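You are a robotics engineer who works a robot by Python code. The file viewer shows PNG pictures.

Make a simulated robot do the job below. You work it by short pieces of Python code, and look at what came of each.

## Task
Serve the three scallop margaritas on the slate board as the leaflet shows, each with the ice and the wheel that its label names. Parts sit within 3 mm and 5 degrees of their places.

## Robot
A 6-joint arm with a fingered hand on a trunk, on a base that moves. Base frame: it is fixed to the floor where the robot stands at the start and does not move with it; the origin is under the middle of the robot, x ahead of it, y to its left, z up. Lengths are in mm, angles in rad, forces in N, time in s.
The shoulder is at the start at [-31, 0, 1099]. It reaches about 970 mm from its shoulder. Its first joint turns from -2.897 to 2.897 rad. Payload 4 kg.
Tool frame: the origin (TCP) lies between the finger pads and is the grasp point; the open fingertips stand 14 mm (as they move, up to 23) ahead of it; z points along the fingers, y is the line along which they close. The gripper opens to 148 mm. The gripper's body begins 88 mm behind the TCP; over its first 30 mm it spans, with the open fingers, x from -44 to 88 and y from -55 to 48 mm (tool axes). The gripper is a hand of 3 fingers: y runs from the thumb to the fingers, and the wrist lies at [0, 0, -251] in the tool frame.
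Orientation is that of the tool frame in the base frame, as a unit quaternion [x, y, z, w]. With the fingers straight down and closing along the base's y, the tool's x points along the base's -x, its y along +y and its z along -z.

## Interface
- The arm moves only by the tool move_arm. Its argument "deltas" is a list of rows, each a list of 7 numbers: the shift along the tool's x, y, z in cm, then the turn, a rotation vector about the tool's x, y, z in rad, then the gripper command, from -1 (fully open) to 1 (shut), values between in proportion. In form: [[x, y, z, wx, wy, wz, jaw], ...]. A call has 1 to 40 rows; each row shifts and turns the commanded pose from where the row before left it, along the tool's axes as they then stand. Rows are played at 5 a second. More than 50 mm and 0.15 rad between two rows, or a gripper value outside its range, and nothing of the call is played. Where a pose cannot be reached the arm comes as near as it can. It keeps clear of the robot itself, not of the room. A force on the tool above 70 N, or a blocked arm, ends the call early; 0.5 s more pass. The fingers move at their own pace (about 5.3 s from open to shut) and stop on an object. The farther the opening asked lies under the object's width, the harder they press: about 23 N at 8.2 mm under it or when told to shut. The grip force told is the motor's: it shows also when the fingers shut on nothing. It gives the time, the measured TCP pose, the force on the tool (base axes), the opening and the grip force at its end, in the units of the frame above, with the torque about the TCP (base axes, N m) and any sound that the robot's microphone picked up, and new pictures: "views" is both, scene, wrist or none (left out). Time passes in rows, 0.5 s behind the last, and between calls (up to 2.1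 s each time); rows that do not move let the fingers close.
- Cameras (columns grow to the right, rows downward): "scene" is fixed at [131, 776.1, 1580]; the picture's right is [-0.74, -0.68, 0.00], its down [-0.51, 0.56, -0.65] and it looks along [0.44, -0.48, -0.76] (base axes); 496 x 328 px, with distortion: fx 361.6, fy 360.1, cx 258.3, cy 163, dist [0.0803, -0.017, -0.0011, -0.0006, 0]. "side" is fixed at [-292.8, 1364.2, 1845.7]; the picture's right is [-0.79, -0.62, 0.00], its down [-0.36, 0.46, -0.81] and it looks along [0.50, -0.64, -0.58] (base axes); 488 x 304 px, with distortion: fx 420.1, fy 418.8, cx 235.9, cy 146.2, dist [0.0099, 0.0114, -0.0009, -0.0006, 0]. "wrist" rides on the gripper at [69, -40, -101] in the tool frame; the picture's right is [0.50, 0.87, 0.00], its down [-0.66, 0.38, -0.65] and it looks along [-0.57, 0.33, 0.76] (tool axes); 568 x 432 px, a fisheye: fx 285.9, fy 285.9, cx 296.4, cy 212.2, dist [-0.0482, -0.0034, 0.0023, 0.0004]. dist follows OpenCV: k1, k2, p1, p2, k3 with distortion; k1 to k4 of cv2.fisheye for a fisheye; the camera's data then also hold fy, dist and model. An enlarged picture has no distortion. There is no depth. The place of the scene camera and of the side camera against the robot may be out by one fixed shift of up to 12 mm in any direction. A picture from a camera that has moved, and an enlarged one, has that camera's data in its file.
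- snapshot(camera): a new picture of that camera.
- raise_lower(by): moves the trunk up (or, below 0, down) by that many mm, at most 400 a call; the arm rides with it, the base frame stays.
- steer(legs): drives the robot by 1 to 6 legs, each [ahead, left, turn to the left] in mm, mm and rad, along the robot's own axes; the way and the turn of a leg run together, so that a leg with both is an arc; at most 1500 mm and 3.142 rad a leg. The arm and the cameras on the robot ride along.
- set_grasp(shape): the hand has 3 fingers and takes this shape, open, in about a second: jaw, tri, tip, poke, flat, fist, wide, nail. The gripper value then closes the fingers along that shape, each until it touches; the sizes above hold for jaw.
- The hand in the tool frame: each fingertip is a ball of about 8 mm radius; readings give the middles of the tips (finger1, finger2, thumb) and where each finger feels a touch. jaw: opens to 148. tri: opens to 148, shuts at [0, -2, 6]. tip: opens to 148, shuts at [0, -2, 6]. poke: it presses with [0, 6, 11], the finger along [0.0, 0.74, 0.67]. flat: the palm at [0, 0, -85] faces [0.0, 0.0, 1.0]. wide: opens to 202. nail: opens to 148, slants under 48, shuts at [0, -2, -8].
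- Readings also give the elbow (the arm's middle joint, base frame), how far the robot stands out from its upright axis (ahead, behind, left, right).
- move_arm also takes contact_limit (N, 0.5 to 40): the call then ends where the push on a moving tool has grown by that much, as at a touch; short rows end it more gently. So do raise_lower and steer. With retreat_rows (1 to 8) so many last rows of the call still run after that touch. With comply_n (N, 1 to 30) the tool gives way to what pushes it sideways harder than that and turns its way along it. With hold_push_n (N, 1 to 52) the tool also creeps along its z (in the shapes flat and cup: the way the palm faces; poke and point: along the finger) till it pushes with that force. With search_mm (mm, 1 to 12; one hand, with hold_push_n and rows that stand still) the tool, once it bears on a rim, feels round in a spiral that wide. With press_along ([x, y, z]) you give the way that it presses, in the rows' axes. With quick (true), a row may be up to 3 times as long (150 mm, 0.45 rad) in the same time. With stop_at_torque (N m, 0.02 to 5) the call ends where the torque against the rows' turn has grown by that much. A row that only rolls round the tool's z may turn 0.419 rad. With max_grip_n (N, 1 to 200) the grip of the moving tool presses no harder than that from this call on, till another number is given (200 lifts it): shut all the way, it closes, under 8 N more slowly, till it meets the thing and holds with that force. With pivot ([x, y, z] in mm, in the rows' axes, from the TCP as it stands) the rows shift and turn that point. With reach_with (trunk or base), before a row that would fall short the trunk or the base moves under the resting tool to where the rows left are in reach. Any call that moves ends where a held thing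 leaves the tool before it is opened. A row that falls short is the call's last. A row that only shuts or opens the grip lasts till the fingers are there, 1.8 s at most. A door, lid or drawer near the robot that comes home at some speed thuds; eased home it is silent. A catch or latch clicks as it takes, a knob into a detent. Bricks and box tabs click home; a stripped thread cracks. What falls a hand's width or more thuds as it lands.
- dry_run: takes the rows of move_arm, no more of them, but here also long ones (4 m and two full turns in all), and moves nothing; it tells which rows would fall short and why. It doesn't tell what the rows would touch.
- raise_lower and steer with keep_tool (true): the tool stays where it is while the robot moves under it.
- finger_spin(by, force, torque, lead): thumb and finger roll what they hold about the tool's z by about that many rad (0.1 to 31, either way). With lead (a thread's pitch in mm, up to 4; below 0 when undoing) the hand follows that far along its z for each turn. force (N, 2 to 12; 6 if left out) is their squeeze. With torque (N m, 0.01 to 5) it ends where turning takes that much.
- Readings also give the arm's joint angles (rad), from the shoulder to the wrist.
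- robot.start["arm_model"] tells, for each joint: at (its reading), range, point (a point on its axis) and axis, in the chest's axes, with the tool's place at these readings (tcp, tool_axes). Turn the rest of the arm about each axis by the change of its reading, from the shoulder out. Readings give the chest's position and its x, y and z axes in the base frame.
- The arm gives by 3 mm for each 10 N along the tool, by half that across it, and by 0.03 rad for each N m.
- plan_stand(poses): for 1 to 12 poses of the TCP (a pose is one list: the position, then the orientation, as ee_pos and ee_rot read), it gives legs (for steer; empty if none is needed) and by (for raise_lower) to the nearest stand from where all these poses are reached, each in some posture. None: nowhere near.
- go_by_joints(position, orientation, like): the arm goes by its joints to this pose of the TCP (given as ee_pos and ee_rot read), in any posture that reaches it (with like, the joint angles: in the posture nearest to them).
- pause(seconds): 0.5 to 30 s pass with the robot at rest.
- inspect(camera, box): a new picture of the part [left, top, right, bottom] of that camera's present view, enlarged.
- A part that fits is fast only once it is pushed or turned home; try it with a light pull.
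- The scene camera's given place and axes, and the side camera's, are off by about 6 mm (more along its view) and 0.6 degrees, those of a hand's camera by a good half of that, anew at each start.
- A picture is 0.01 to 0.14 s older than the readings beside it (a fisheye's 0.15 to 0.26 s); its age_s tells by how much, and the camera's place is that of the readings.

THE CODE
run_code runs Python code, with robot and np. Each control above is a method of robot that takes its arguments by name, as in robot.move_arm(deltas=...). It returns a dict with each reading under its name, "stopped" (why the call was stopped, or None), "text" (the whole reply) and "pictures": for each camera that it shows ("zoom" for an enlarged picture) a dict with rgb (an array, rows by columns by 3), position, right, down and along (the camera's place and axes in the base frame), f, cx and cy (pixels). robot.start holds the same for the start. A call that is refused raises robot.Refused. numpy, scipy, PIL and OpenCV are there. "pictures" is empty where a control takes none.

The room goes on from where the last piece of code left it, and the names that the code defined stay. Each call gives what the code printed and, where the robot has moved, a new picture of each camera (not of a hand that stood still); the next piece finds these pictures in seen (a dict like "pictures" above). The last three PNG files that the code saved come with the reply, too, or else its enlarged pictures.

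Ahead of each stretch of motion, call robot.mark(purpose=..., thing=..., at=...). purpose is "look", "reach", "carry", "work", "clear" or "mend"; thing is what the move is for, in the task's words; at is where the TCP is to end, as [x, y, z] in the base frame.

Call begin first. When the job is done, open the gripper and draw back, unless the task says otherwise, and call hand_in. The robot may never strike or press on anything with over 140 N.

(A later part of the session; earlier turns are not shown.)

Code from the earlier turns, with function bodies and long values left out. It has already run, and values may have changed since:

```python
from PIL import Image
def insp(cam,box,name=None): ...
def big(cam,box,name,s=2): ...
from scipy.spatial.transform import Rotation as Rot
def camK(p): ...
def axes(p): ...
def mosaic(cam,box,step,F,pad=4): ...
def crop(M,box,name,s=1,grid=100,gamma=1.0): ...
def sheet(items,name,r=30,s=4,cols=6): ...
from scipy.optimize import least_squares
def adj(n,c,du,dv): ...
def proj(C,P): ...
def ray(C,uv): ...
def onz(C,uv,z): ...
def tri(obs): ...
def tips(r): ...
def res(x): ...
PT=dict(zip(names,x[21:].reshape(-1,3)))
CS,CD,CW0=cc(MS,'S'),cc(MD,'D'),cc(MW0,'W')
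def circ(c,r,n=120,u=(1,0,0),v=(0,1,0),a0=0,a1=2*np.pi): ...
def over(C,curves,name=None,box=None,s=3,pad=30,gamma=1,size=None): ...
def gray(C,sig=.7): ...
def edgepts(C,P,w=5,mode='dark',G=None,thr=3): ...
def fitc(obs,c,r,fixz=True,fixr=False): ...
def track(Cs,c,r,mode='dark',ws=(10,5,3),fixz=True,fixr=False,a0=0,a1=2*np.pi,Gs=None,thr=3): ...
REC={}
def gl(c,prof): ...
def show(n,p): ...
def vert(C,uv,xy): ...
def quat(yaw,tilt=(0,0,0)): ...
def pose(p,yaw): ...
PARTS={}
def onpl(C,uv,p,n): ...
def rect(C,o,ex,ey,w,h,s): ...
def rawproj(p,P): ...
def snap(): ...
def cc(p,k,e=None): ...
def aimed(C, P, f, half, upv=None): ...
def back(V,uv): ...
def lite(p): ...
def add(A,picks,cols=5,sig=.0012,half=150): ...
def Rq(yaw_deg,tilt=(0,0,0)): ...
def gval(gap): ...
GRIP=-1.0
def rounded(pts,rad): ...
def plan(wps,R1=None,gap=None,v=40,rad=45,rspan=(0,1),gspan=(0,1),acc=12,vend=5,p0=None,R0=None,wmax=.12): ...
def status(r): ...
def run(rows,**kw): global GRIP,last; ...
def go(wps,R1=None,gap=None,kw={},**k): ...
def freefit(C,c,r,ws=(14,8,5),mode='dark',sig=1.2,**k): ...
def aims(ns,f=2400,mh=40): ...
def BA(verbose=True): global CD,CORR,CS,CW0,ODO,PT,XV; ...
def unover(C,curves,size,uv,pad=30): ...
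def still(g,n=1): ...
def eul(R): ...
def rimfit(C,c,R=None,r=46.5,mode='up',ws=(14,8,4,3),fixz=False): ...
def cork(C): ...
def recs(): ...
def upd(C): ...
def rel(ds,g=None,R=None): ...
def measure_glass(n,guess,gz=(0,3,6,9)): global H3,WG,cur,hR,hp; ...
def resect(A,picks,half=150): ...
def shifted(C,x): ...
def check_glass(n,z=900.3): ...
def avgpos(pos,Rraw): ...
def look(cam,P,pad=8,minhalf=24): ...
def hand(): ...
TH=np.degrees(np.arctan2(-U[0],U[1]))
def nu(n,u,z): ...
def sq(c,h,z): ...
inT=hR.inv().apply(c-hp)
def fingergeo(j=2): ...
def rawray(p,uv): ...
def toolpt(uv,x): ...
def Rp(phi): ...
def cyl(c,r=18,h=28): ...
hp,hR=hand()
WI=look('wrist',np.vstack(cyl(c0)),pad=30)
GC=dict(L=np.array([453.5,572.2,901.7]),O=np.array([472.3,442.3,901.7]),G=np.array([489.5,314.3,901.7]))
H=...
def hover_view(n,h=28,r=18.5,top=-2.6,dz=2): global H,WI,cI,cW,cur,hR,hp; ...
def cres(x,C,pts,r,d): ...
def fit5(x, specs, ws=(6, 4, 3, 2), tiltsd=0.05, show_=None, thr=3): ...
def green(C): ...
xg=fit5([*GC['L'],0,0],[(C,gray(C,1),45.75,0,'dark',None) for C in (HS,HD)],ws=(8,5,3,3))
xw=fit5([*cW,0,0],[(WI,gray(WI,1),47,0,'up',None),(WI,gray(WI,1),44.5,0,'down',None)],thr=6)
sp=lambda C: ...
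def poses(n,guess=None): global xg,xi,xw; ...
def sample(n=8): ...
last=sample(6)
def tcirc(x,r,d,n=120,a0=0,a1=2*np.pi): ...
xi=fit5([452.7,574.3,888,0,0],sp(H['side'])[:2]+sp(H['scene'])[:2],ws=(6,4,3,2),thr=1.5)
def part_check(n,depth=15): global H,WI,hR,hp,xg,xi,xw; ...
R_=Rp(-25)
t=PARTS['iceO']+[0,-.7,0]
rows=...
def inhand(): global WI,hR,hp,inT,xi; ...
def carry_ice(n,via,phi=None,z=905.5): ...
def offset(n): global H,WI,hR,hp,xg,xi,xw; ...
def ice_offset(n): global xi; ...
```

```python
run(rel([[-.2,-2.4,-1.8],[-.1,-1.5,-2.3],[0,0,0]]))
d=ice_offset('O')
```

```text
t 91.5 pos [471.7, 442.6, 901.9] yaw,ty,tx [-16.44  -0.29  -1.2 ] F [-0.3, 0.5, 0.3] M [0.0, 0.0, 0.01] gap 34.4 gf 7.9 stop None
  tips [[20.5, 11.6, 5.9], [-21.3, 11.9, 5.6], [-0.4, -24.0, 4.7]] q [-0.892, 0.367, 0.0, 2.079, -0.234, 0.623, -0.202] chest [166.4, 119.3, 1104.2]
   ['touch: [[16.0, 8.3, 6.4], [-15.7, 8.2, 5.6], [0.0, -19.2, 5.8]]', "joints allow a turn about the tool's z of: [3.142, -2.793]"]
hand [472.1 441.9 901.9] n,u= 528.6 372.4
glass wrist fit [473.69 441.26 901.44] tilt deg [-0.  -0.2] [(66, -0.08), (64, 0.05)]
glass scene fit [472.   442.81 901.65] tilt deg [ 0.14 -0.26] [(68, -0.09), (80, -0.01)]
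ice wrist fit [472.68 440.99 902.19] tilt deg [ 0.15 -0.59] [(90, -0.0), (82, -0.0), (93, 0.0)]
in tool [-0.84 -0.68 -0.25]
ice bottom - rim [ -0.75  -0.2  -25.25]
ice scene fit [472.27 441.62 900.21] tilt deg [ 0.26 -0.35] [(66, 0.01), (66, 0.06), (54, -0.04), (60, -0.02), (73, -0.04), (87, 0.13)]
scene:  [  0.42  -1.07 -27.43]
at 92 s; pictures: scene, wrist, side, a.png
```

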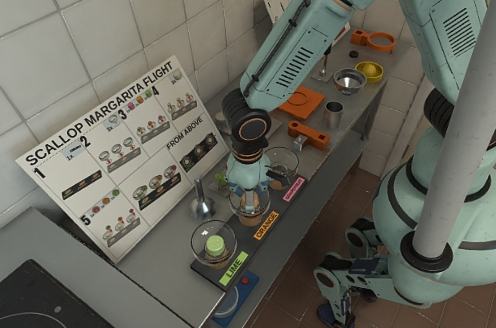

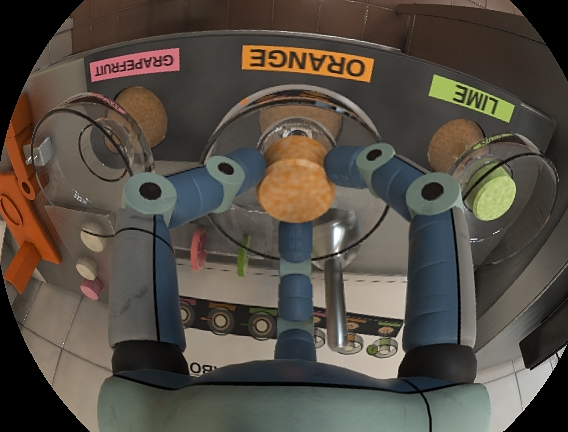

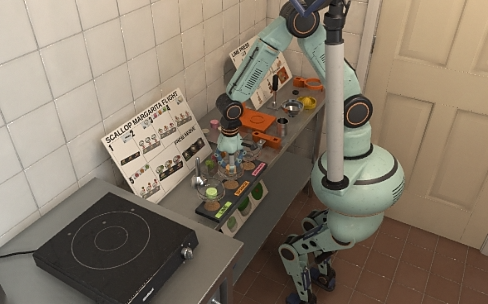

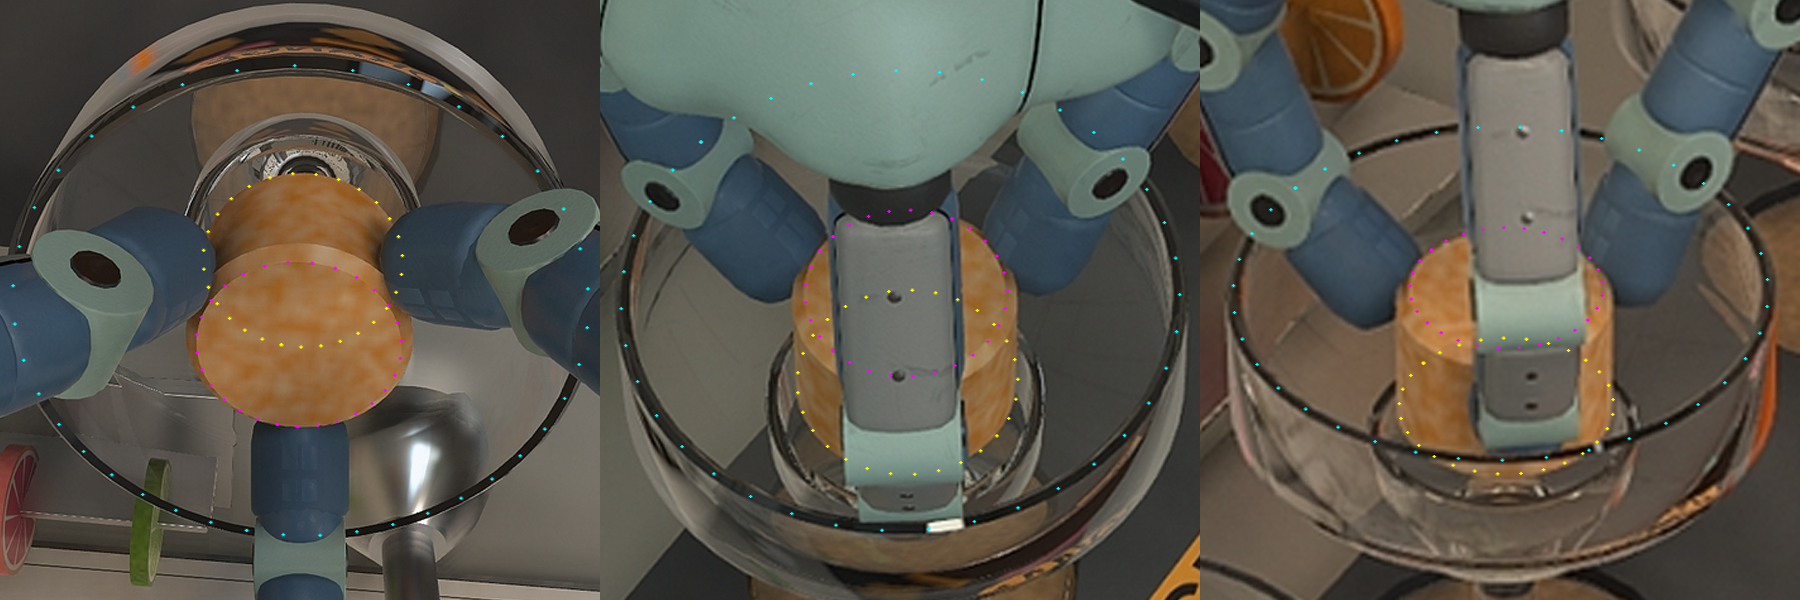

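```python
robot.mark(purpose='clear',thing='orange ice in the ORANGE glass',at=[472.,442.,940.])
run(still(gval(40.5),3))
part_check('O',16.5)
```

```text
t 92.7 pos [471.8, 442.4, 902.1] yaw,ty,tx [-16.44  -0.29  -1.2 ] F [0.2, -0.7, 1.4] M [0.02, 0.0, 0.02] gap 39.3 gf 0.1 stop None
  tips [[22.9, 12.5, 5.8], [-22.9, 13.5, 5.3], [-0.2, -27.6, 5.3]] q [-0.892, 0.367, 0.0, 2.079, -0.234, 0.623, -0.202] chest [166.4, 119.3, 1104.2]
   ['mean force: [-0.12, -0.28, 0.32]', 'touch: [[38.4, 22.6, -1.5], -, -]', "joints allow a turn about the tool's z of: [3.142, -2.793]"]
glass scene
fit [471.44 443.29 901.9 ] tilt deg [-0.16 -0.44] [(69, -0.02), (84, 0.02)]
ice scene
fit [470.76 441.97 887.41] tilt deg [-8.09 -6.79] [(80, -0.08), (67, -0.02), (76, -0.03), (69, 0.06)]
at 93 s; pictures: scene, wrist, side, a.png
```

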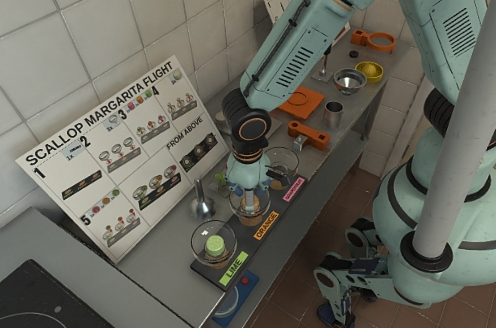

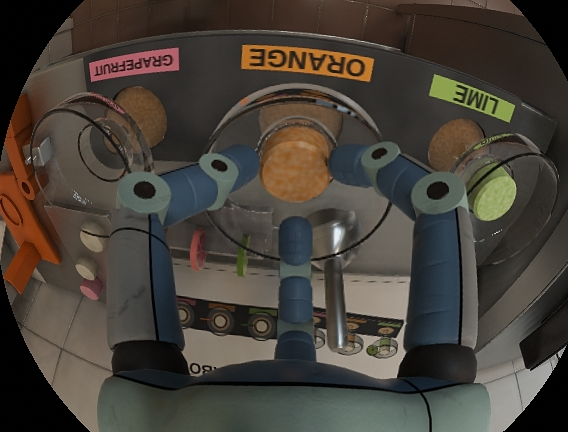

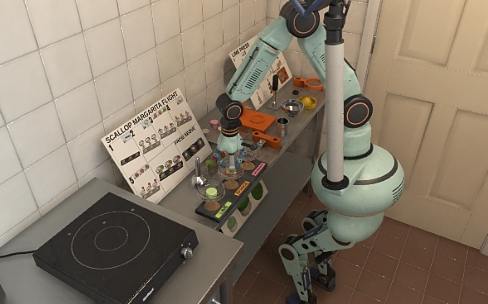

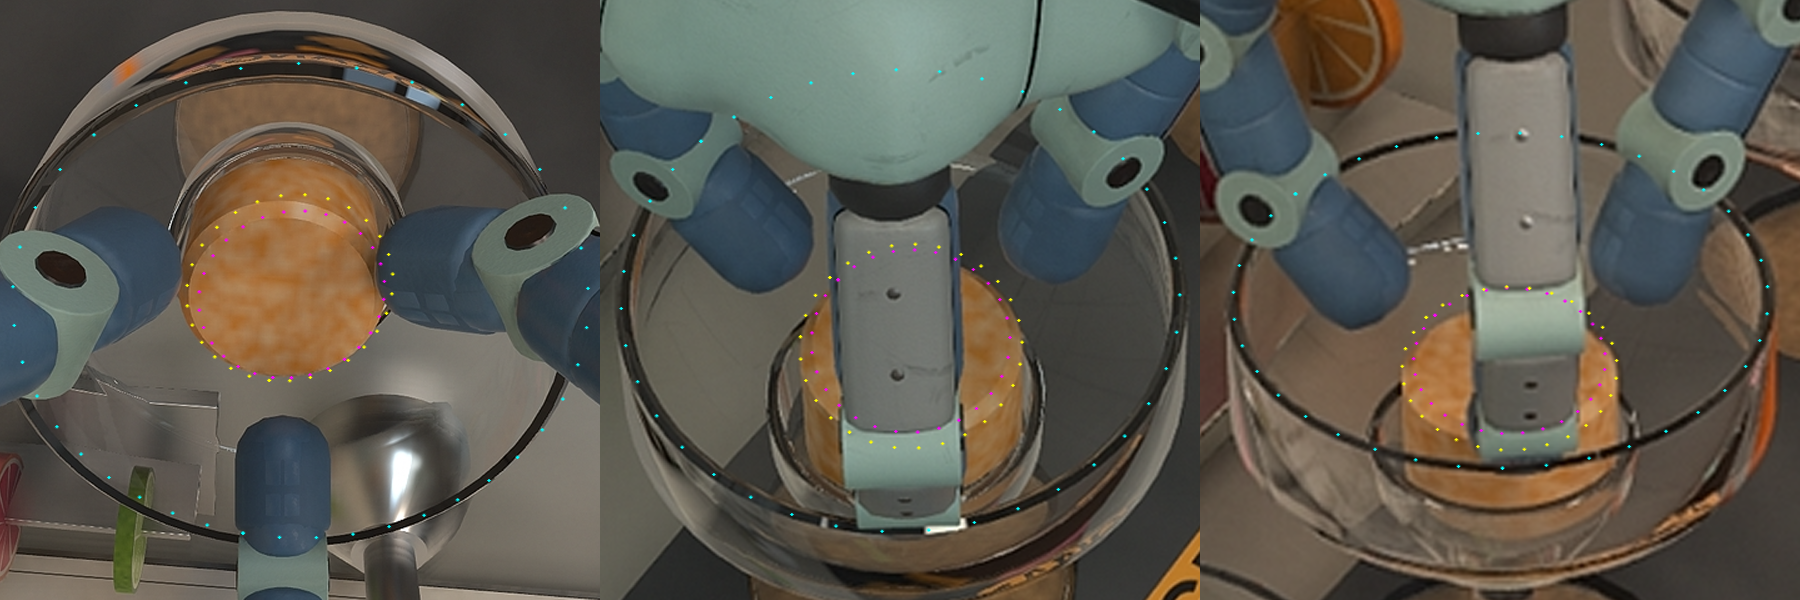

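```python
xi=fit5([473,441,885,0,0],[(WI,gray(WI,1),16.5,0,'abs',1.9),(WI,gray(WI,1),18.5,2,'abs',None)],ws=(12,8,4,3,2),thr=1.5)
assert abs(xi[2]-885)<2.5 and np.degrees(np.hypot(*xi[3:]))<3
def pick(t,R_,via,gap=50,hover=22,close=22,force=8,up=955,**k):
    global hp,hR
    t=np.array(t,float)
    rows,_=plan([[hp[0],hp[1],up]]+via+[t+[0,0,70],t+[0,0,hover]],R_,gap=gap,rad=[25]+[70]*len(via)+[35],rspan=(.12,.8),gspan=(.12,.6),v=40,acc=8,vend=3,p0=hp,R0=hR)
    run(rows);snap();hp,hR=hand();print('err',(hp-t).round(1),eul(hR)-eul(R_))
    assert last['stopped'] is None and np.linalg.norm((hp-t)[:2])<7
    rows,_=plan([t+[0,0,hover*.5],t],None,v=12,acc=8,vend=3,rad=5,p0=hp,R0=hR)
    run(rows+still(gval(close),1),max_grip_n=force)
t=np.r_[PARTS['iceP'][:2]+[.3,-.7],841.6]
robot.mark(purpose='reach',thing='pink grapefruit ice',at=t.tolist())
pick(t,Rp(-40),[nu(650,205,950)])
inhand()
Hn=[look(c_,circ(GC['O'],47),pad=5) for c_ in ('scene','side')]
xg=fit5([*GC['O'],0,0],[(C,gray(C,1),45.75,0,'dark',None) for C in Hn],ws=(8,5,3,3))
xo=fit5([*(GC['O']-[0,0,16.5]),0,0],sp(Hn[0])[:2]+sp(Hn[1])[:2],ws=(6,4,3,3,2),thr=1.5)
Image.fromarray(np.hstack([over(C,[tcirc(xg,45.75,0,40),tcirc(xo,16.5,0,30)],size=600,pad=10) for C in Hn])).save('b.png')
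```

```text
fit [472.21 440.23 886.59] tilt deg [-0.16 -0.24] [(92, -0.0), (81, -0.0)]
t 96.5 pos [780.9, 171.4, 864.9] yaw,ty,tx [-32.05   0.24  -0.41] F [-0.2, 0.7, 0.4] M [-0.02, -0.04, -0.01] gap 50.7 gf 0.1 stop None
  tips [[27.2, 15.8, 6.4], [-28.0, 17.1, 4.7], [0.4, -33.4, 6.9]] q [-0.089, 0.696, 0.0, 1.45, -0.028, 0.845, -0.902] chest [166.4, 119.3, 1104.2]
   ["joints allow a turn about the tool's z of: [3.84, -2.094]"]
err [-1.6 -1.  23.4] [-0.05  0.05 -0.29]
t 98.4 pos [784.1, 172.0, 841.7] yaw,ty,tx [-32.05   0.24  -0.41] F [0.5, -0.3, -0.7] M [-0.01, 0.01, -0.01] gap 33.5 gf 7.9 stop None
  tips [[19.5, 12.7, 5.3], [-22.3, 12.5, 5.6], [0.0, -22.0, 4.7]] q [-0.091, 0.74, 0.0, 1.443, -0.028, 0.806, -0.899] chest [166.4, 119.3, 1104.1]
   ['touch: [[16.1, 10.2, 4.9], [-15.6, 9.6, 4.4], [0.0, -16.3, 4.5]]', "joints allow a turn about the tool's z of: [3.84, -2.094]"]
hand [784.4 172.1 840.9] n,u= 800.7 62.0
fit [785.56 172.06 841.19] tilt deg [ 0.31 -0.24] [(94, -0.01), (82, 0.0), (23, 0.04)]
in tool [-0.97  0.58 -0.26]
fit [472.04 442.37 901.36] tilt deg [-0.01 -0.12] [(98, -0.01), (97, -0.02)]
fit [476.97 437.93 875.36] tilt deg [ 8.43 -2.82] [(66, 0.03), (72, -0.0), (88, -0.01), (56, 0.06)]
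at 98 s; pictures: scene, wrist, side, a.png, b.png
```

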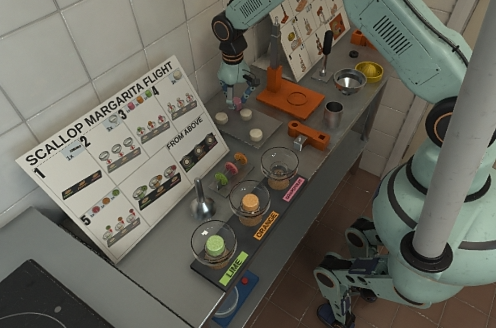

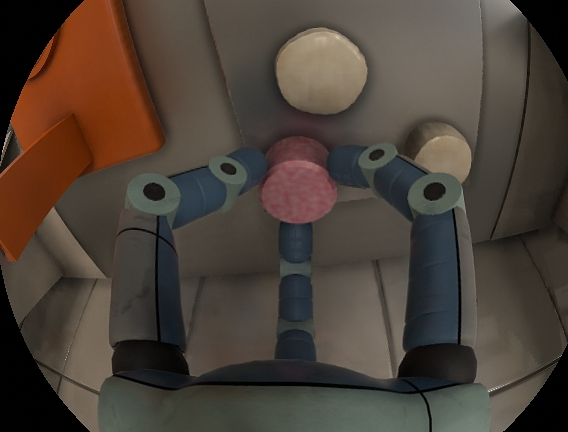

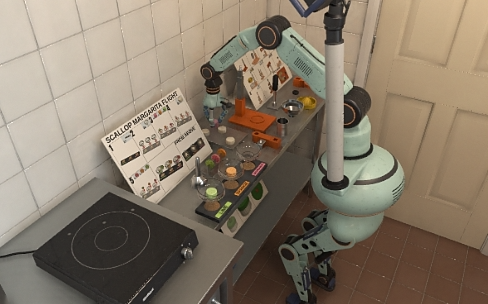

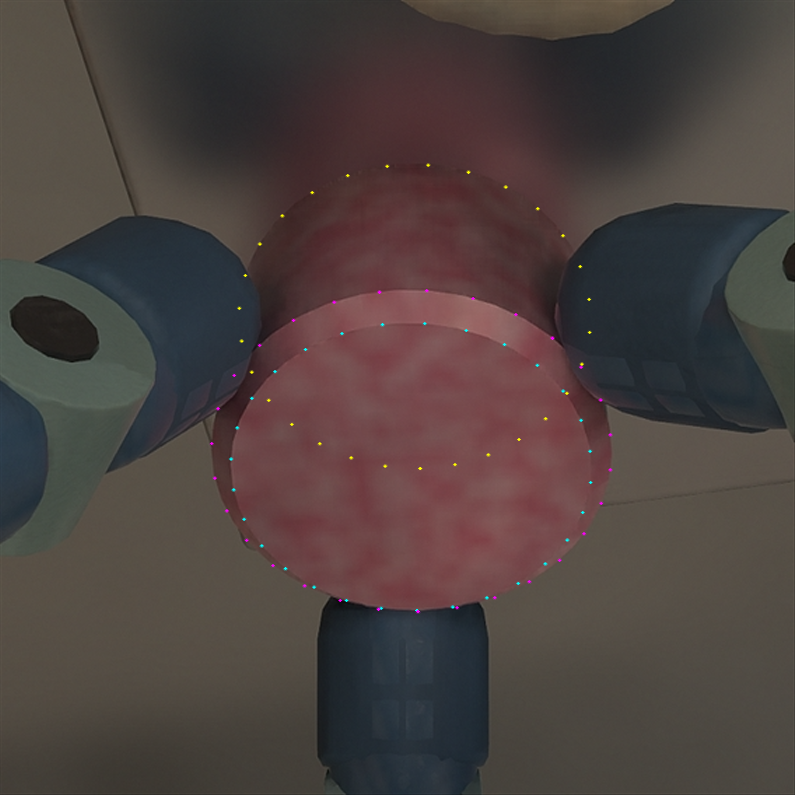

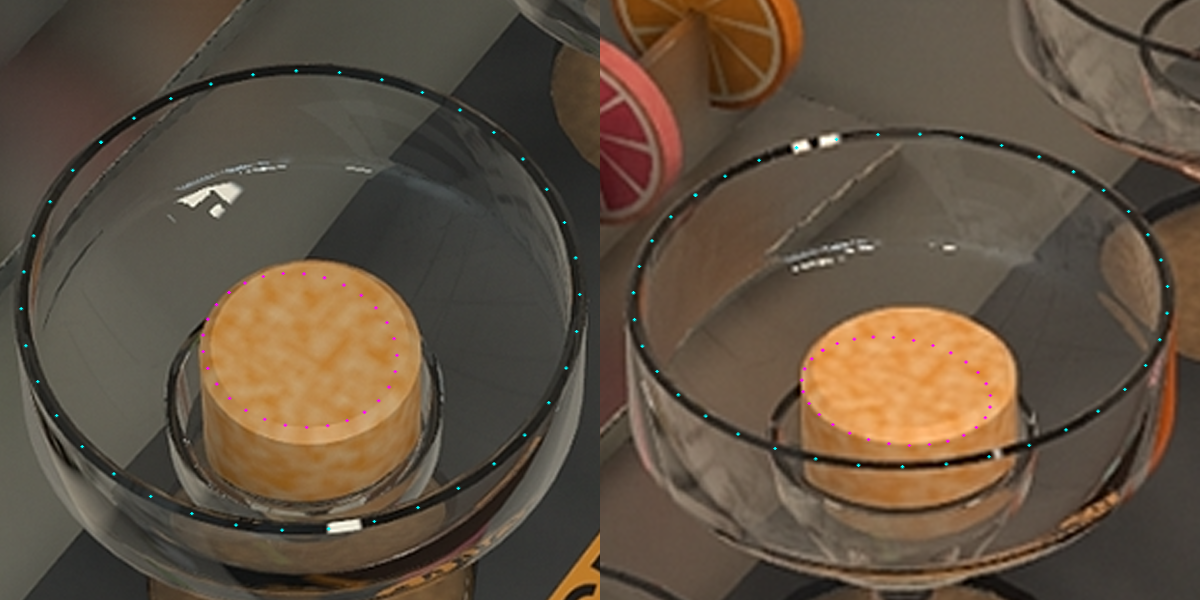

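```python
GC['O'][:2]=[472.0,442.4]
robot.mark(purpose='carry',thing='pink ice into the GRAPEFRUIT glass',at=[490.,314.,903.])
carry_ice('G',[[hp[0],hp[1],890],nu(640,165,958)],z=907)
d=ice_offset('G');print('rim in tool z',hp[2]-xw[2])
```

```text
t 102.0 pos [488.9, 313.2, 906.5] yaw,ty,tx [-32.05   0.52  -0.57] F [0.5, -0.2, -0.7] M [0.04, -0.01, 0.01] gap 33.5 gf 7.9 stop None
  tips [[19.5, 12.7, 5.3], [-22.3, 12.5, 5.6], [0.0, -22.0, 4.7]] q [-0.602, 0.192, 0.0, 2.318, -0.182, 0.522, -0.253] chest [166.4, 119.3, 1104.2]
   ['touch: [[16.2, 9.7, 5.5], [-17.5, 10.1, 5.4], [0.1, -17.4, 4.7]]', "joints allow a turn about the tool's z of: [3.142, -2.793]"]
hand [489.1 313.2 906.7] n,u= 527.7 242.6
glass wrist fit [490.37 313.57 901.01] tilt deg [-0.13 -0.07] [(67, -0.05), (58, 0.06)]
glass scene fit [490.05 313.8  901.18] tilt deg [-0.09  0.14] [(83, 0.01), (84, -0.0)]
ice wrist fit [490.62 313.45 907.67] tilt deg [-0.69  0.19] [(95, -0.0), (76, 0.0), (88, 0.01)]
in tool [-1.17  0.99 -1.03]
ice bottom - rim [  0.16  -0.43 -19.33]
ice scene fit [490.65 313.42 907.45] tilt deg [-0.84  0.22] [(69, -0.07), (85, 0.05), (45, 0.11), (57, -0.04), (71, 0.05), (98, 0.01)]
scene:  [  0.5   -0.76 -19.73]
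rim in tool z 5.648385223372543
at 102 s; pictures: scene, wrist, side, a.png
```

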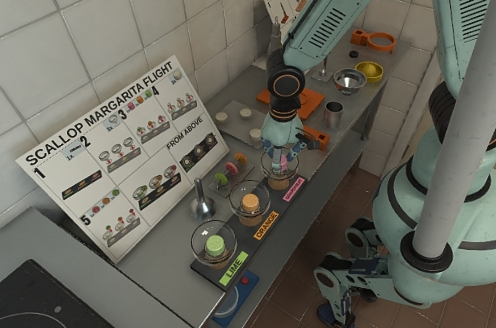

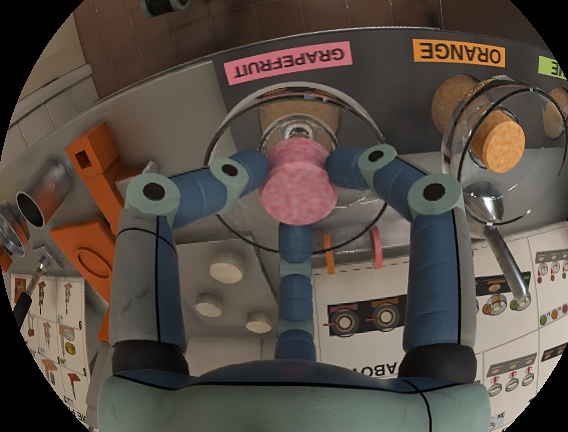

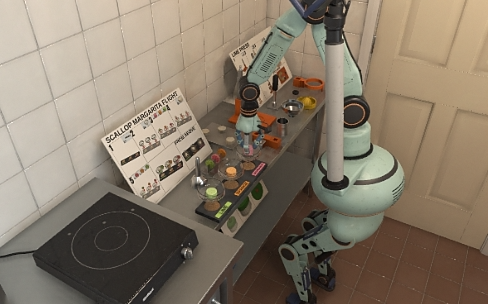

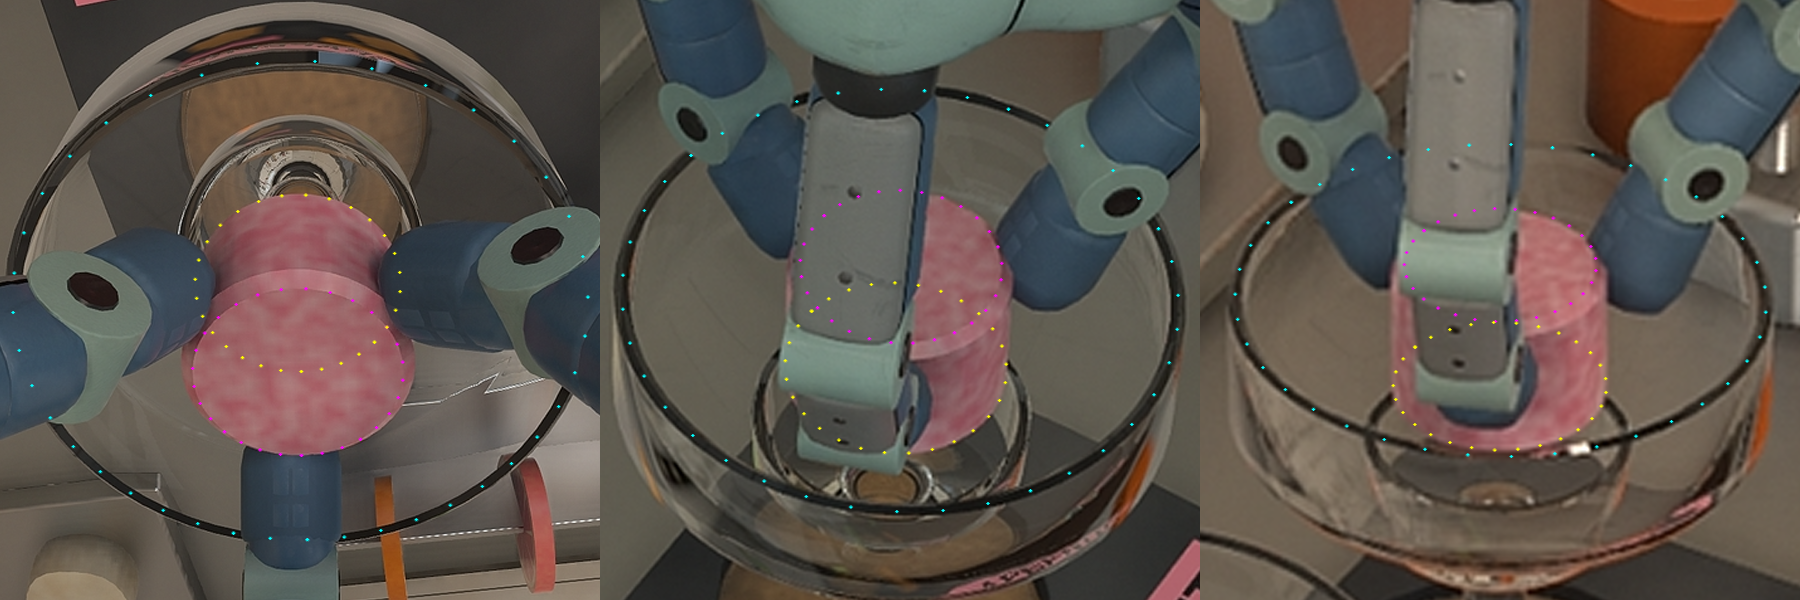

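```python
run(rel([[-.1,.6,-2.4],[0,.2,-1.9],[0,0,0]])+still(gval(39.5),3))
offset('G')
xi=fit5([*(xw[:3]-[0,0,15]),0,0],[(WI,gray(WI,1),16.5,0,'abs',1.9),(WI,gray(WI,1),18.5,2,'abs',None)],ws=(12,8,4,3,2),thr=1.5);print((xi-xw)[:3])
cur=[tcirc(xw,45.75,0,40),tcirc(xi,16.5,0,30),tcirc(xi,18.5,2,30)]
Image.fromarray(np.hstack([over(WI,cur,size=600,pad=10)]+[over(C,[c+xg[:3]-xw[:3] for c in cur],size=600,pad=10) for C in H.values()])).save('a.png')
Ht=look('scene',np.array([PARTS[k] for k in('s1','s2','s3')]),pad=12)
over(Ht,[np.vstack([circ(PARTS[k],17.5,30),circ(PARTS[k]-[0,0,18],17,30)]) for k in('s1','s2','s3')],'b.png',size=900)
```

```text
t 103.8 pos [489.8, 313.4, 903.0] yaw,ty,tx [-32.05   0.52  -0.57] F [-0.1, 0.6, 0.4] M [0.01, -0.01, 0.04] gap 39.9 gf 0.1 stop None
  tips [[24.2, 14.6, 6.4], [-23.4, 14.4, 5.8], [-0.5, -28.0, 6.3]] q [-0.602, 0.204, 0.0, 2.318, -0.185, 0.51, -0.25] chest [166.4, 119.3, 1104.1]
   ['mean force: [-0.05, 0.23, -0.05]', "joints allow a turn about the tool's z of: [3.142, -2.793]"]
hand [490.3 313.5 903.1] n,u= 529.0 242.7
glass wrist fit [490.88 313.4  902.21] tilt deg [-0.02 -0.23] [(68, -0.07), (58, 0.06)]
glass scene fit [489.99 313.87 901.24] tilt deg [-0.09  0.12] [(81, 0.01), (81, -0.02)]
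fit [487.48 313.77 891.85] tilt deg [6.54 0.37] [(69, 0.05), (71, -0.04)]
[ -3.39996596   0.3694506  -10.35785334]
at 104 s; pictures: scene, wrist, side, a.png, b.png
```

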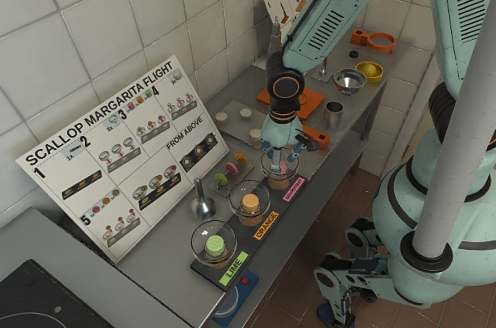

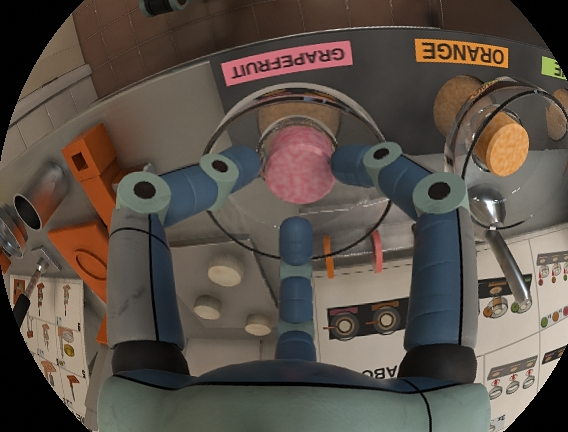

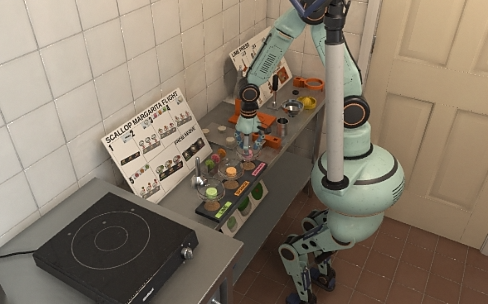

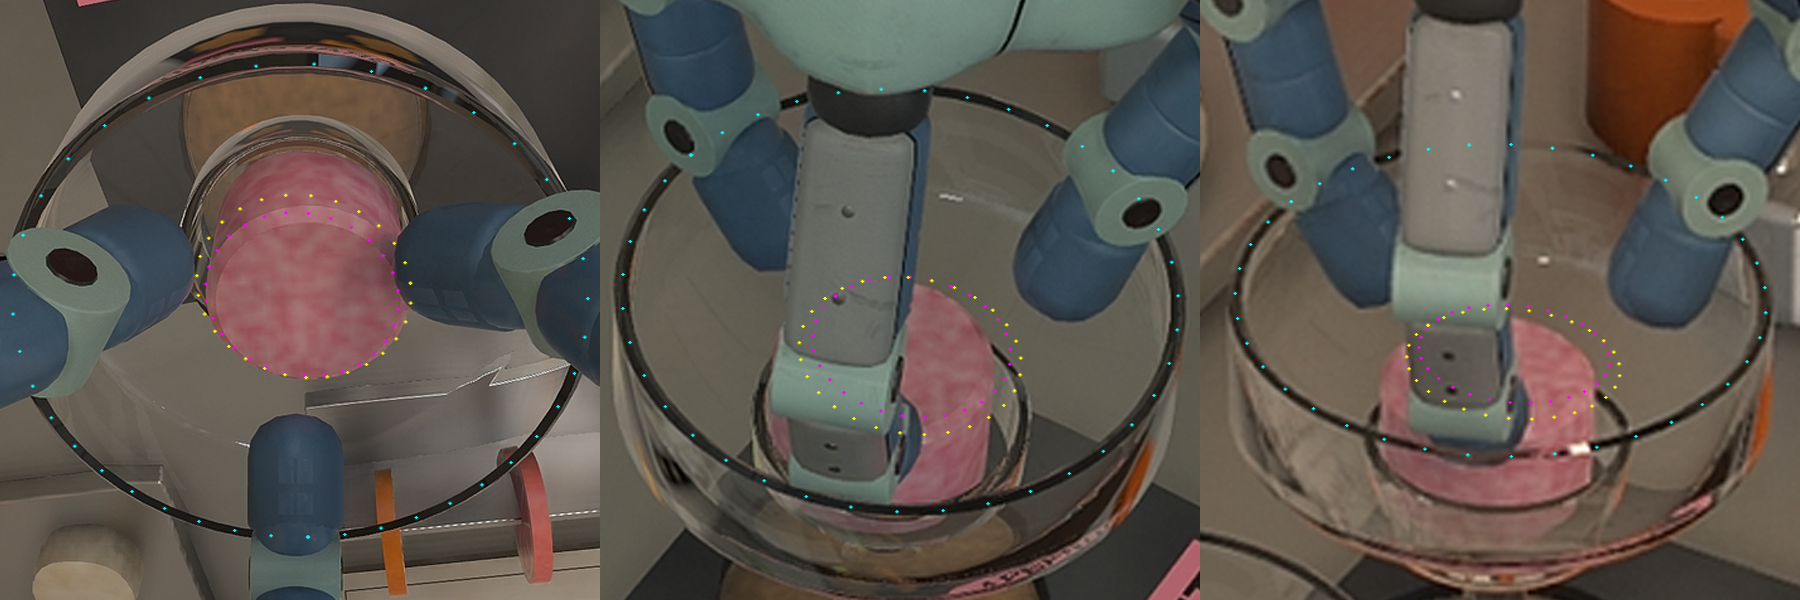

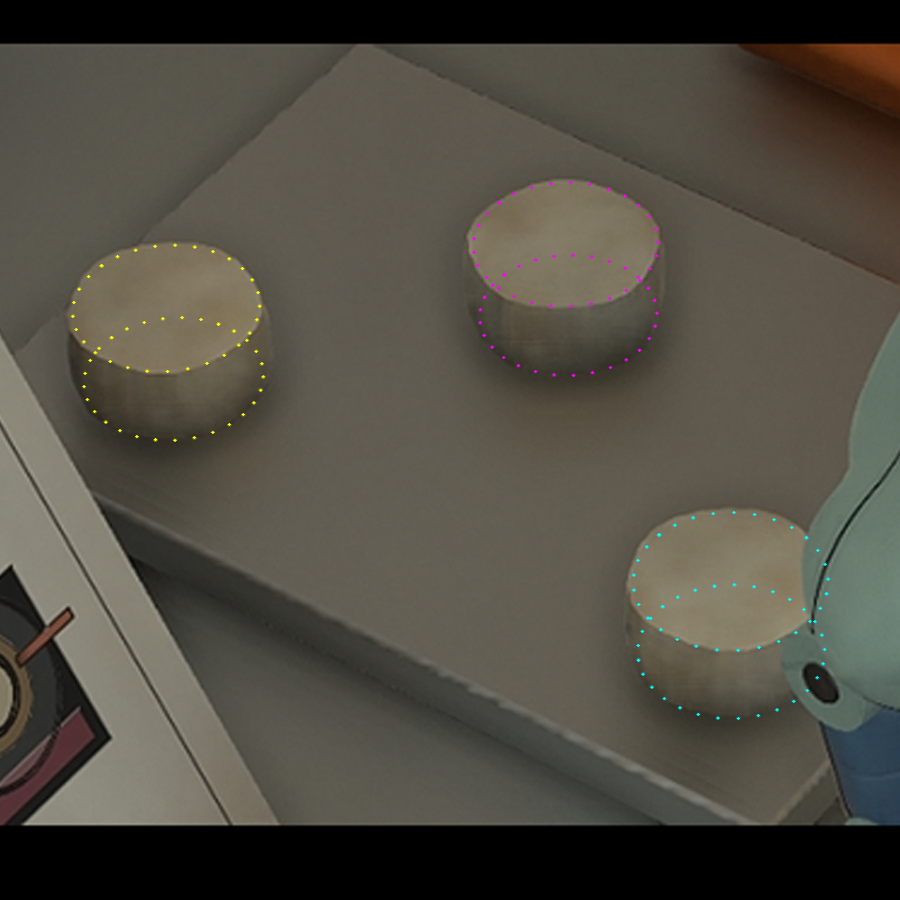

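```python
def bestfit(x0,specs,dxy=1.5,dz=(0,),ws=(5,4,3,2),thr=1.5,tiltsd=.05):
    import io,contextlib
    best=None
    for dx,dy in [(0,0),(1,0),(-1,0),(0,1),(0,-1),(.8,.8),(-.8,.8),(.8,-.8),(-.8,-.8)]:
      for z in dz:
        with contextlib.redirect_stdout(io.StringIO()):
            try: x=fit5(np.array(x0,float)+[dx*dxy,dy*dxy,z,0,0],specs,ws=ws,thr=thr,tiltsd=tiltsd)
            except Exception: continue
        sc=0
        for C,G,r,d,mode,arc in specs:
            a=np.arctan2(*(C['position']-x[:3])[[1,0]]);a0,a1=(0,2*np.pi) if arc is None else (a-arc,a+arc)
            p=edgepts(C,tcirc(x,r,d,100,a0,a1),4,mode,G,thr)
            if len(p): sc+=(abs(cres(x,C,p,r,d))<.25).sum()
        if best is None or sc>best[0]: best=(sc,x)
    x=best[1];print('best',x[:3].round(2),'tilt',np.degrees(x[3:]).round(2),'score',best[0]);return x
def spw(C): G=gray(C,1);return [(C,G,16.5,0,'abs',1.9),(C,G,18.5,2,'abs',None)]
xi=bestfit([*(xw[:3]-[0,0,16]),0,0],spw(WI));print((xi-xw)[:3])
assert abs(xi[2]-xw[2]+16)<1.6 and np.degrees(np.hypot(*xi[3:]))<3
GC['G'][:2]=[490.0,313.85]
def inhand_s():
    global hp,hR,WI,inT,xi
    snap();hp,hR=hand();show('hand',hp)
    c0=hp+hR.apply([-.9,-.3,-.3]);WI=look('wrist',np.vstack(cyl(c0)),pad=30)
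    over(WI,[circ(c0,17.8,30),circ(c0-[0,0,18],17.5,30)],'a.png',box=[0,0,568,568],s=1.8)
t=np.r_[PARTS['s1'][:2]+[.2,-.5],833.2]
robot.mark(purpose='reach',thing='first scallop',at=t.tolist())
pick(t,Rp(-40),[],gap=52,up=950)
inhand_s()
```

```text
best [492.24 314.77 886.31] tilt [0.24 0.05] score 146
[  1.36112677   1.36680584 -15.89694713]
t 106.4 pos [645.9, 229.0, 854.7] yaw,ty,tx [-32.16   0.06  -0.22] F [0.9, -0.2, -0.4] M [0.02, -0.02, 0.01] gap 52.3 gf 0.1 stop None
  tips [[28.8, 17.8, 5.7], [-29.7, 16.9, 6.6], [-0.2, -34.2, 6.0]] q [-0.243, 0.476, 0.0, 1.958, -0.077, 0.56, -0.703] chest [166.4, 119.3, 1104.2]
   ["joints allow a turn about the tool's z of: [3.665, -2.269]"]
err [-0.4  0.3 22.2] [-0.15  0.06 -0.27]
t 108.4 pos [647.1, 228.9, 833.4] yaw,ty,tx [-32.16   0.06  -0.22] F [0.3, -0.2, 0.1] M [0.02, -0.05, 0.03] gap 36.2 gf 8.3 stop None
  tips [[20.7, 11.1, 5.1], [-20.5, 11.8, 5.0], [0.4, -23.4, 4.8]] q [-0.241, 0.525, 0.0, 1.958, -0.084, 0.511, -0.696] chest [166.4, 119.3, 1104.1]
   ['touch: [[14.7, 10.3, 6.2], [-16.2, 9.5, 6.1], [-0.8, -19.3, 5.9]]', "joints allow a turn about the tool's z of: [3.665, -2.269]"]
hand [647.3 229.2 833.7] n,u= 672.7 137.5
at 108 s; pictures: scene, wrist, side, a.png
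```

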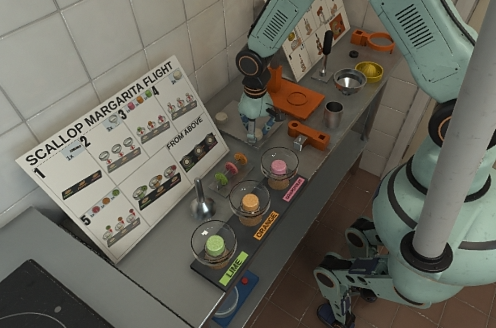

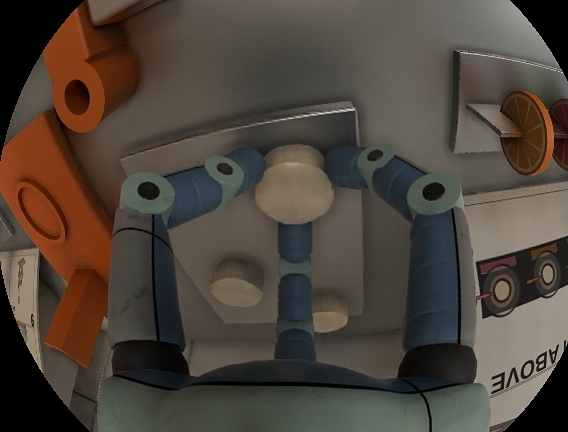

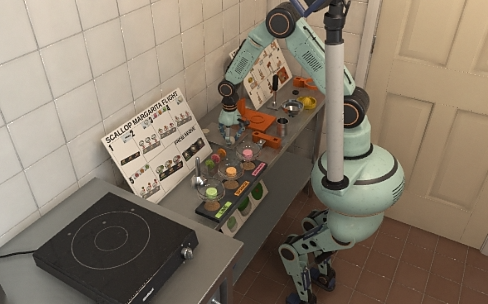

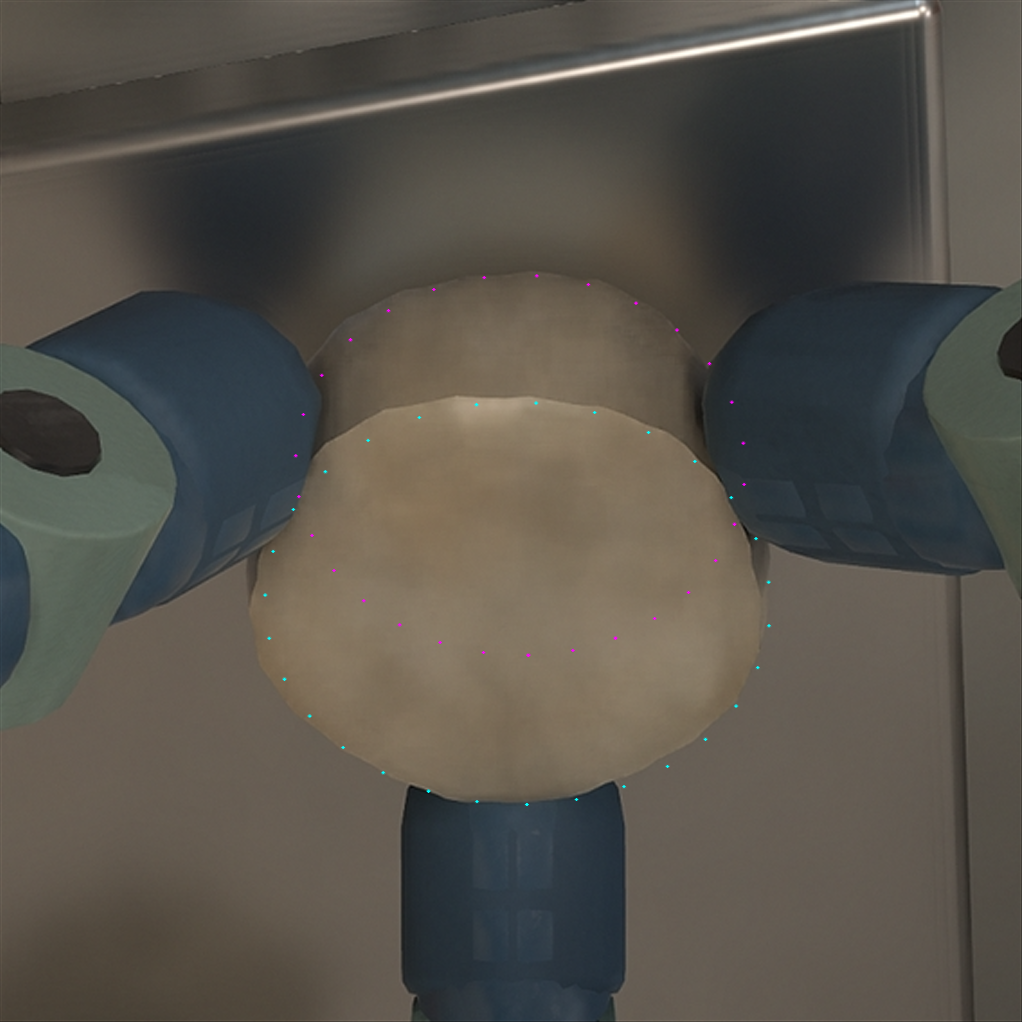

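```python
def sps(C): G=gray(C,1.2);return [(C,G,17.9,0,'abs',None)]
def scal_fit(C,x0,fixz=True):
    # irregular outline: plain least squares on the top edge, level
    G=gray(C,1.2);c=np.array(x0[:3],float);r=17.9
    for w in (9,7,7):
        p=edgepts(C,circ(c,r,120),w,'abs',G,1.5);q=onz(C,p,c[2])[:,:2]
        s=least_squares(lambda y:np.linalg.norm(q-y[:2],axis=1)-y[2],[*c[:2],r],loss='soft_l1',f_scale=1);c[:2]=s.x[:2];r=s.x[2]
    return c,r,p
def scal_inhand():
    global inT
    c,r,p=scal_fit(WI,hp+hR.apply([-1,-.7,-.3]));inT=hR.inv().apply(c-hp);print('scallop in tool',inT.round(2),round(r,2),len(p))
scal_inhand()
def carry_scal(n,via,phi=None,z=910):
    R_=Rot.from_euler('z',0 if phi is None else phi+TH-eul(hR)[0],degrees=True)*hR
    t=GC[n]+[.9,-.7,0]-R_.apply(inT)
    rows,_=plan(via+[[t[0],t[1],955],[t[0],t[1],z]],R_,rad=[35]*len(via)+[28],rspan=(.15,.8),v=38,acc=7,vend=3,p0=hp,R0=hR)
    run(rows+still(GRIP,1))
def scal_offset(n):
    global cS
    offset(n);cS,r,p=scal_fit(WI,hp+hR.apply(inT));print('scallop in tool',hR.inv().apply(cS-hp).round(2),round(r,2),'scallop top - rim',(cS-xw[:3]).round(2))
    cur=[tcirc(xw,45.75,0,40),circ(cS,17.9,30),circ(cS-[0,0,18],17.5,30),circ(xw[:3]-[0,0,18],18.5,30)]
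    Image.fromarray(np.hstack([over(WI,cur,size=600,pad=10)]+[over(C,[c+xg[:3]-xw[:3] for c in cur],size=600,pad=10) for C in H.values()])).save('a.png')
# where the ices lie, seen by the fixed cameras while the hand is away
ICE={}
for n in 'LOG':
    Hn=[look(c_,circ(GC[n],47),pad=4) for c_ in ('scene','side')]
    g,_,_=track(Hn,np.r_[GC[n][:2],901.4],45.75,ws=(6,4,3),fixr=True)
    c=np.r_[g[:2],883.4]
    for w in (10,6,4): c,_,e=fitc([(C,edgepts(C,circ(c,18.5,100,a0=np.arctan2(*(C['position']-c)[[1,0]])+1.5,a1=np.arctan2(*(C['position']-c)[[1,0]])+2*np.pi-1.5),w,'down',green(C))) for C in Hn[:1]],c,18.5,True,True)
    ICE[n]=c;GC[n]=g;print(n,'recess',REC[n][:2].round(2),'glass',g[:2].round(2),'ice',c[:2].round(2),round(e,2))
robot.mark(purpose='carry',thing='scallop onto the green ice in the LIME glass',at=[454.,572.,904.])
carry_scal('L',[[hp[0],hp[1],890],nu(610,260,955)])
scal_offset('L')
```

```text
scallop in tool [-0.83 -1.23 -0.3 ] 17.95 117
L recess [453.49 571.73] glass [452.66 573.64] ice [453.22 571.41] 0.07
O recess [471.43 442.61] glass [471.98 442.42] ice [471.56 440.99] 0.08
G recess [489.3  313.58] glass [490. 314.] ice [491.41 315.18] 0.1
t 112.4 pos [453.8, 573.8, 908.7] yaw,ty,tx [-32.16   0.06  -0.22] F [0.0, -1.0, -0.2] M [-0.01, -0.02, -0.02] gap 35.7 gf 8.8 stop None
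  tips [[20.7, 11.9, 5.4], [-20.5, 11.8, 5.0], [0.4, -23.4, 4.8]] q [-1.075, 0.562, 0.0, 1.721, -0.192, 0.801, 0.197] chest [166.4, 119.3, 1104.1]
   ['touch: [[14.1, 9.8, 5.9], [-15.9, 8.9, 6.1], [0.2, -18.9, 6.3]]', "joints allow a turn about the tool's z of: [2.793, -3.142]"]
hand [453.7 574.5 909.4] n,u= 528.8 506.2
glass wrist fit [454.58 572.29 900.82] tilt deg [-0.05  0.08] [(58, -0.08), (57, 0.07)]
glass scene fit [452.74 573.26 901.02] tilt deg [-0.23  0.09] [(52, 0.0), (85, -0.0)]
scallop in tool [-0.88 -1.04 -0.3 ] 17.9 scallop top - rim [-0.64  0.84  8.86]
at 112 s; pictures: scene, wrist, side, a.png
```

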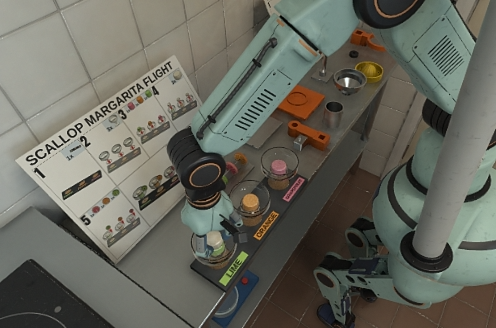

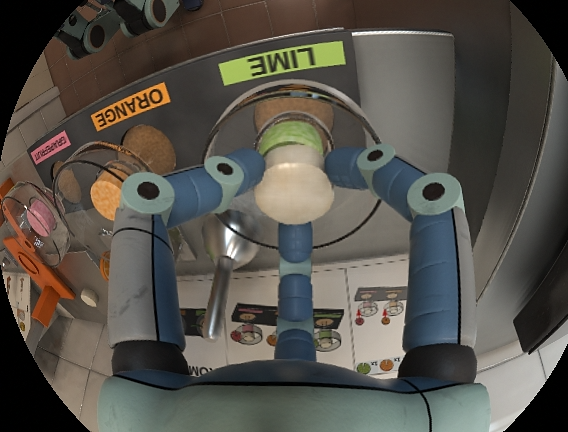

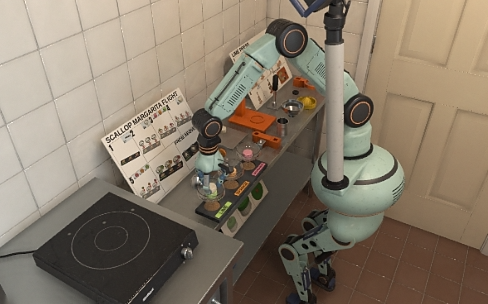

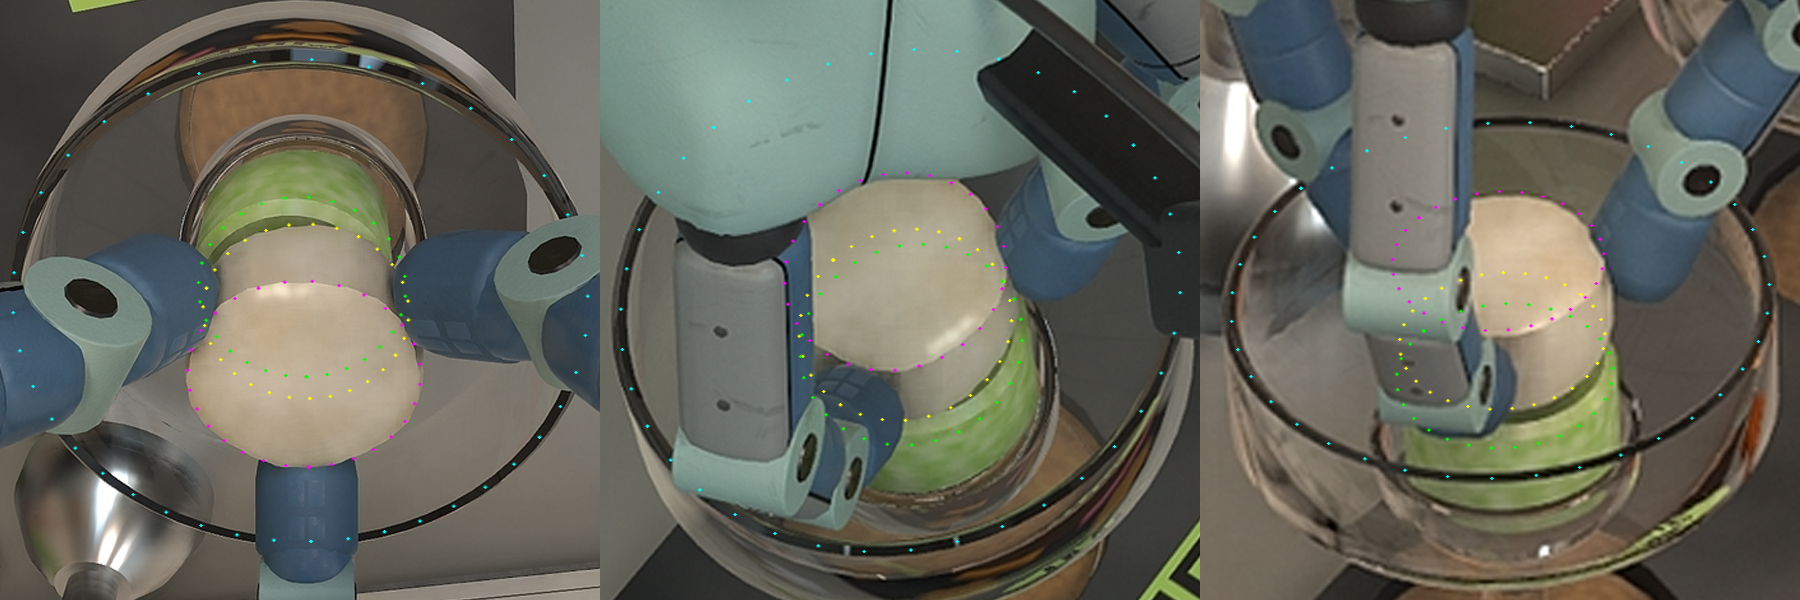

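```python
run(rel([[.8,-1.6,-2],[.3,-.6,-2],[0,0,-1.5],[0,0,-1.2],[0,0,-1],[0,0,-.8]]),contact_limit=2)
scal_offset('L')
```

```text
t 114.0 pos [454.2, 571.9, 905.4] yaw,ty,tx [-32.16   0.06  -0.22] F [0.1, -0.3, 0.9] M [0.0, 0.02, -0.02] gap 35.3 gf 7.9 stop stopped in row 5: the force on the tool changed by as much as was asked; the commanded pose now lies on the row's line, as far along as the tool got
  tips [[20.7, 11.9, 5.4], [-21.4, 11.7, 5.8], [0.4, -23.4, 4.8]] q [-1.072, 0.565, 0.0, 1.728, -0.194, 0.789, 0.195] chest [166.3, 119.2, 1104.1]
   ['touch: [[14.4, 9.9, 5.8], [-15.7, 9.4, 6.3], [-0.4, -18.5, 6.4]]', "joints allow a turn about the tool's z of: [2.793, -3.142]", "stopped in row 5: the force on the tool changed by as much as was asked; the commanded pose now lies on the row's line, as far along as the tool got"]
hand [454.8 572.4 905.2] n,u= 529.6 504.0
glass wrist fit [454.1  572.38 902.11] tilt deg [-0.14 -0.12] [(62, -0.07), (58, 0.05)]
glass scene fit [452.7  573.27 901.03] tilt deg [-0.19  0.06] [(53, -0.0), (86, 0.0)]
scallop in tool [-0.96 -1.05 -0.3 ] 17.95 scallop top - rim [ 0.94 -1.35  3.38]
at 114 s; pictures: scene, wrist, side, a.png
```

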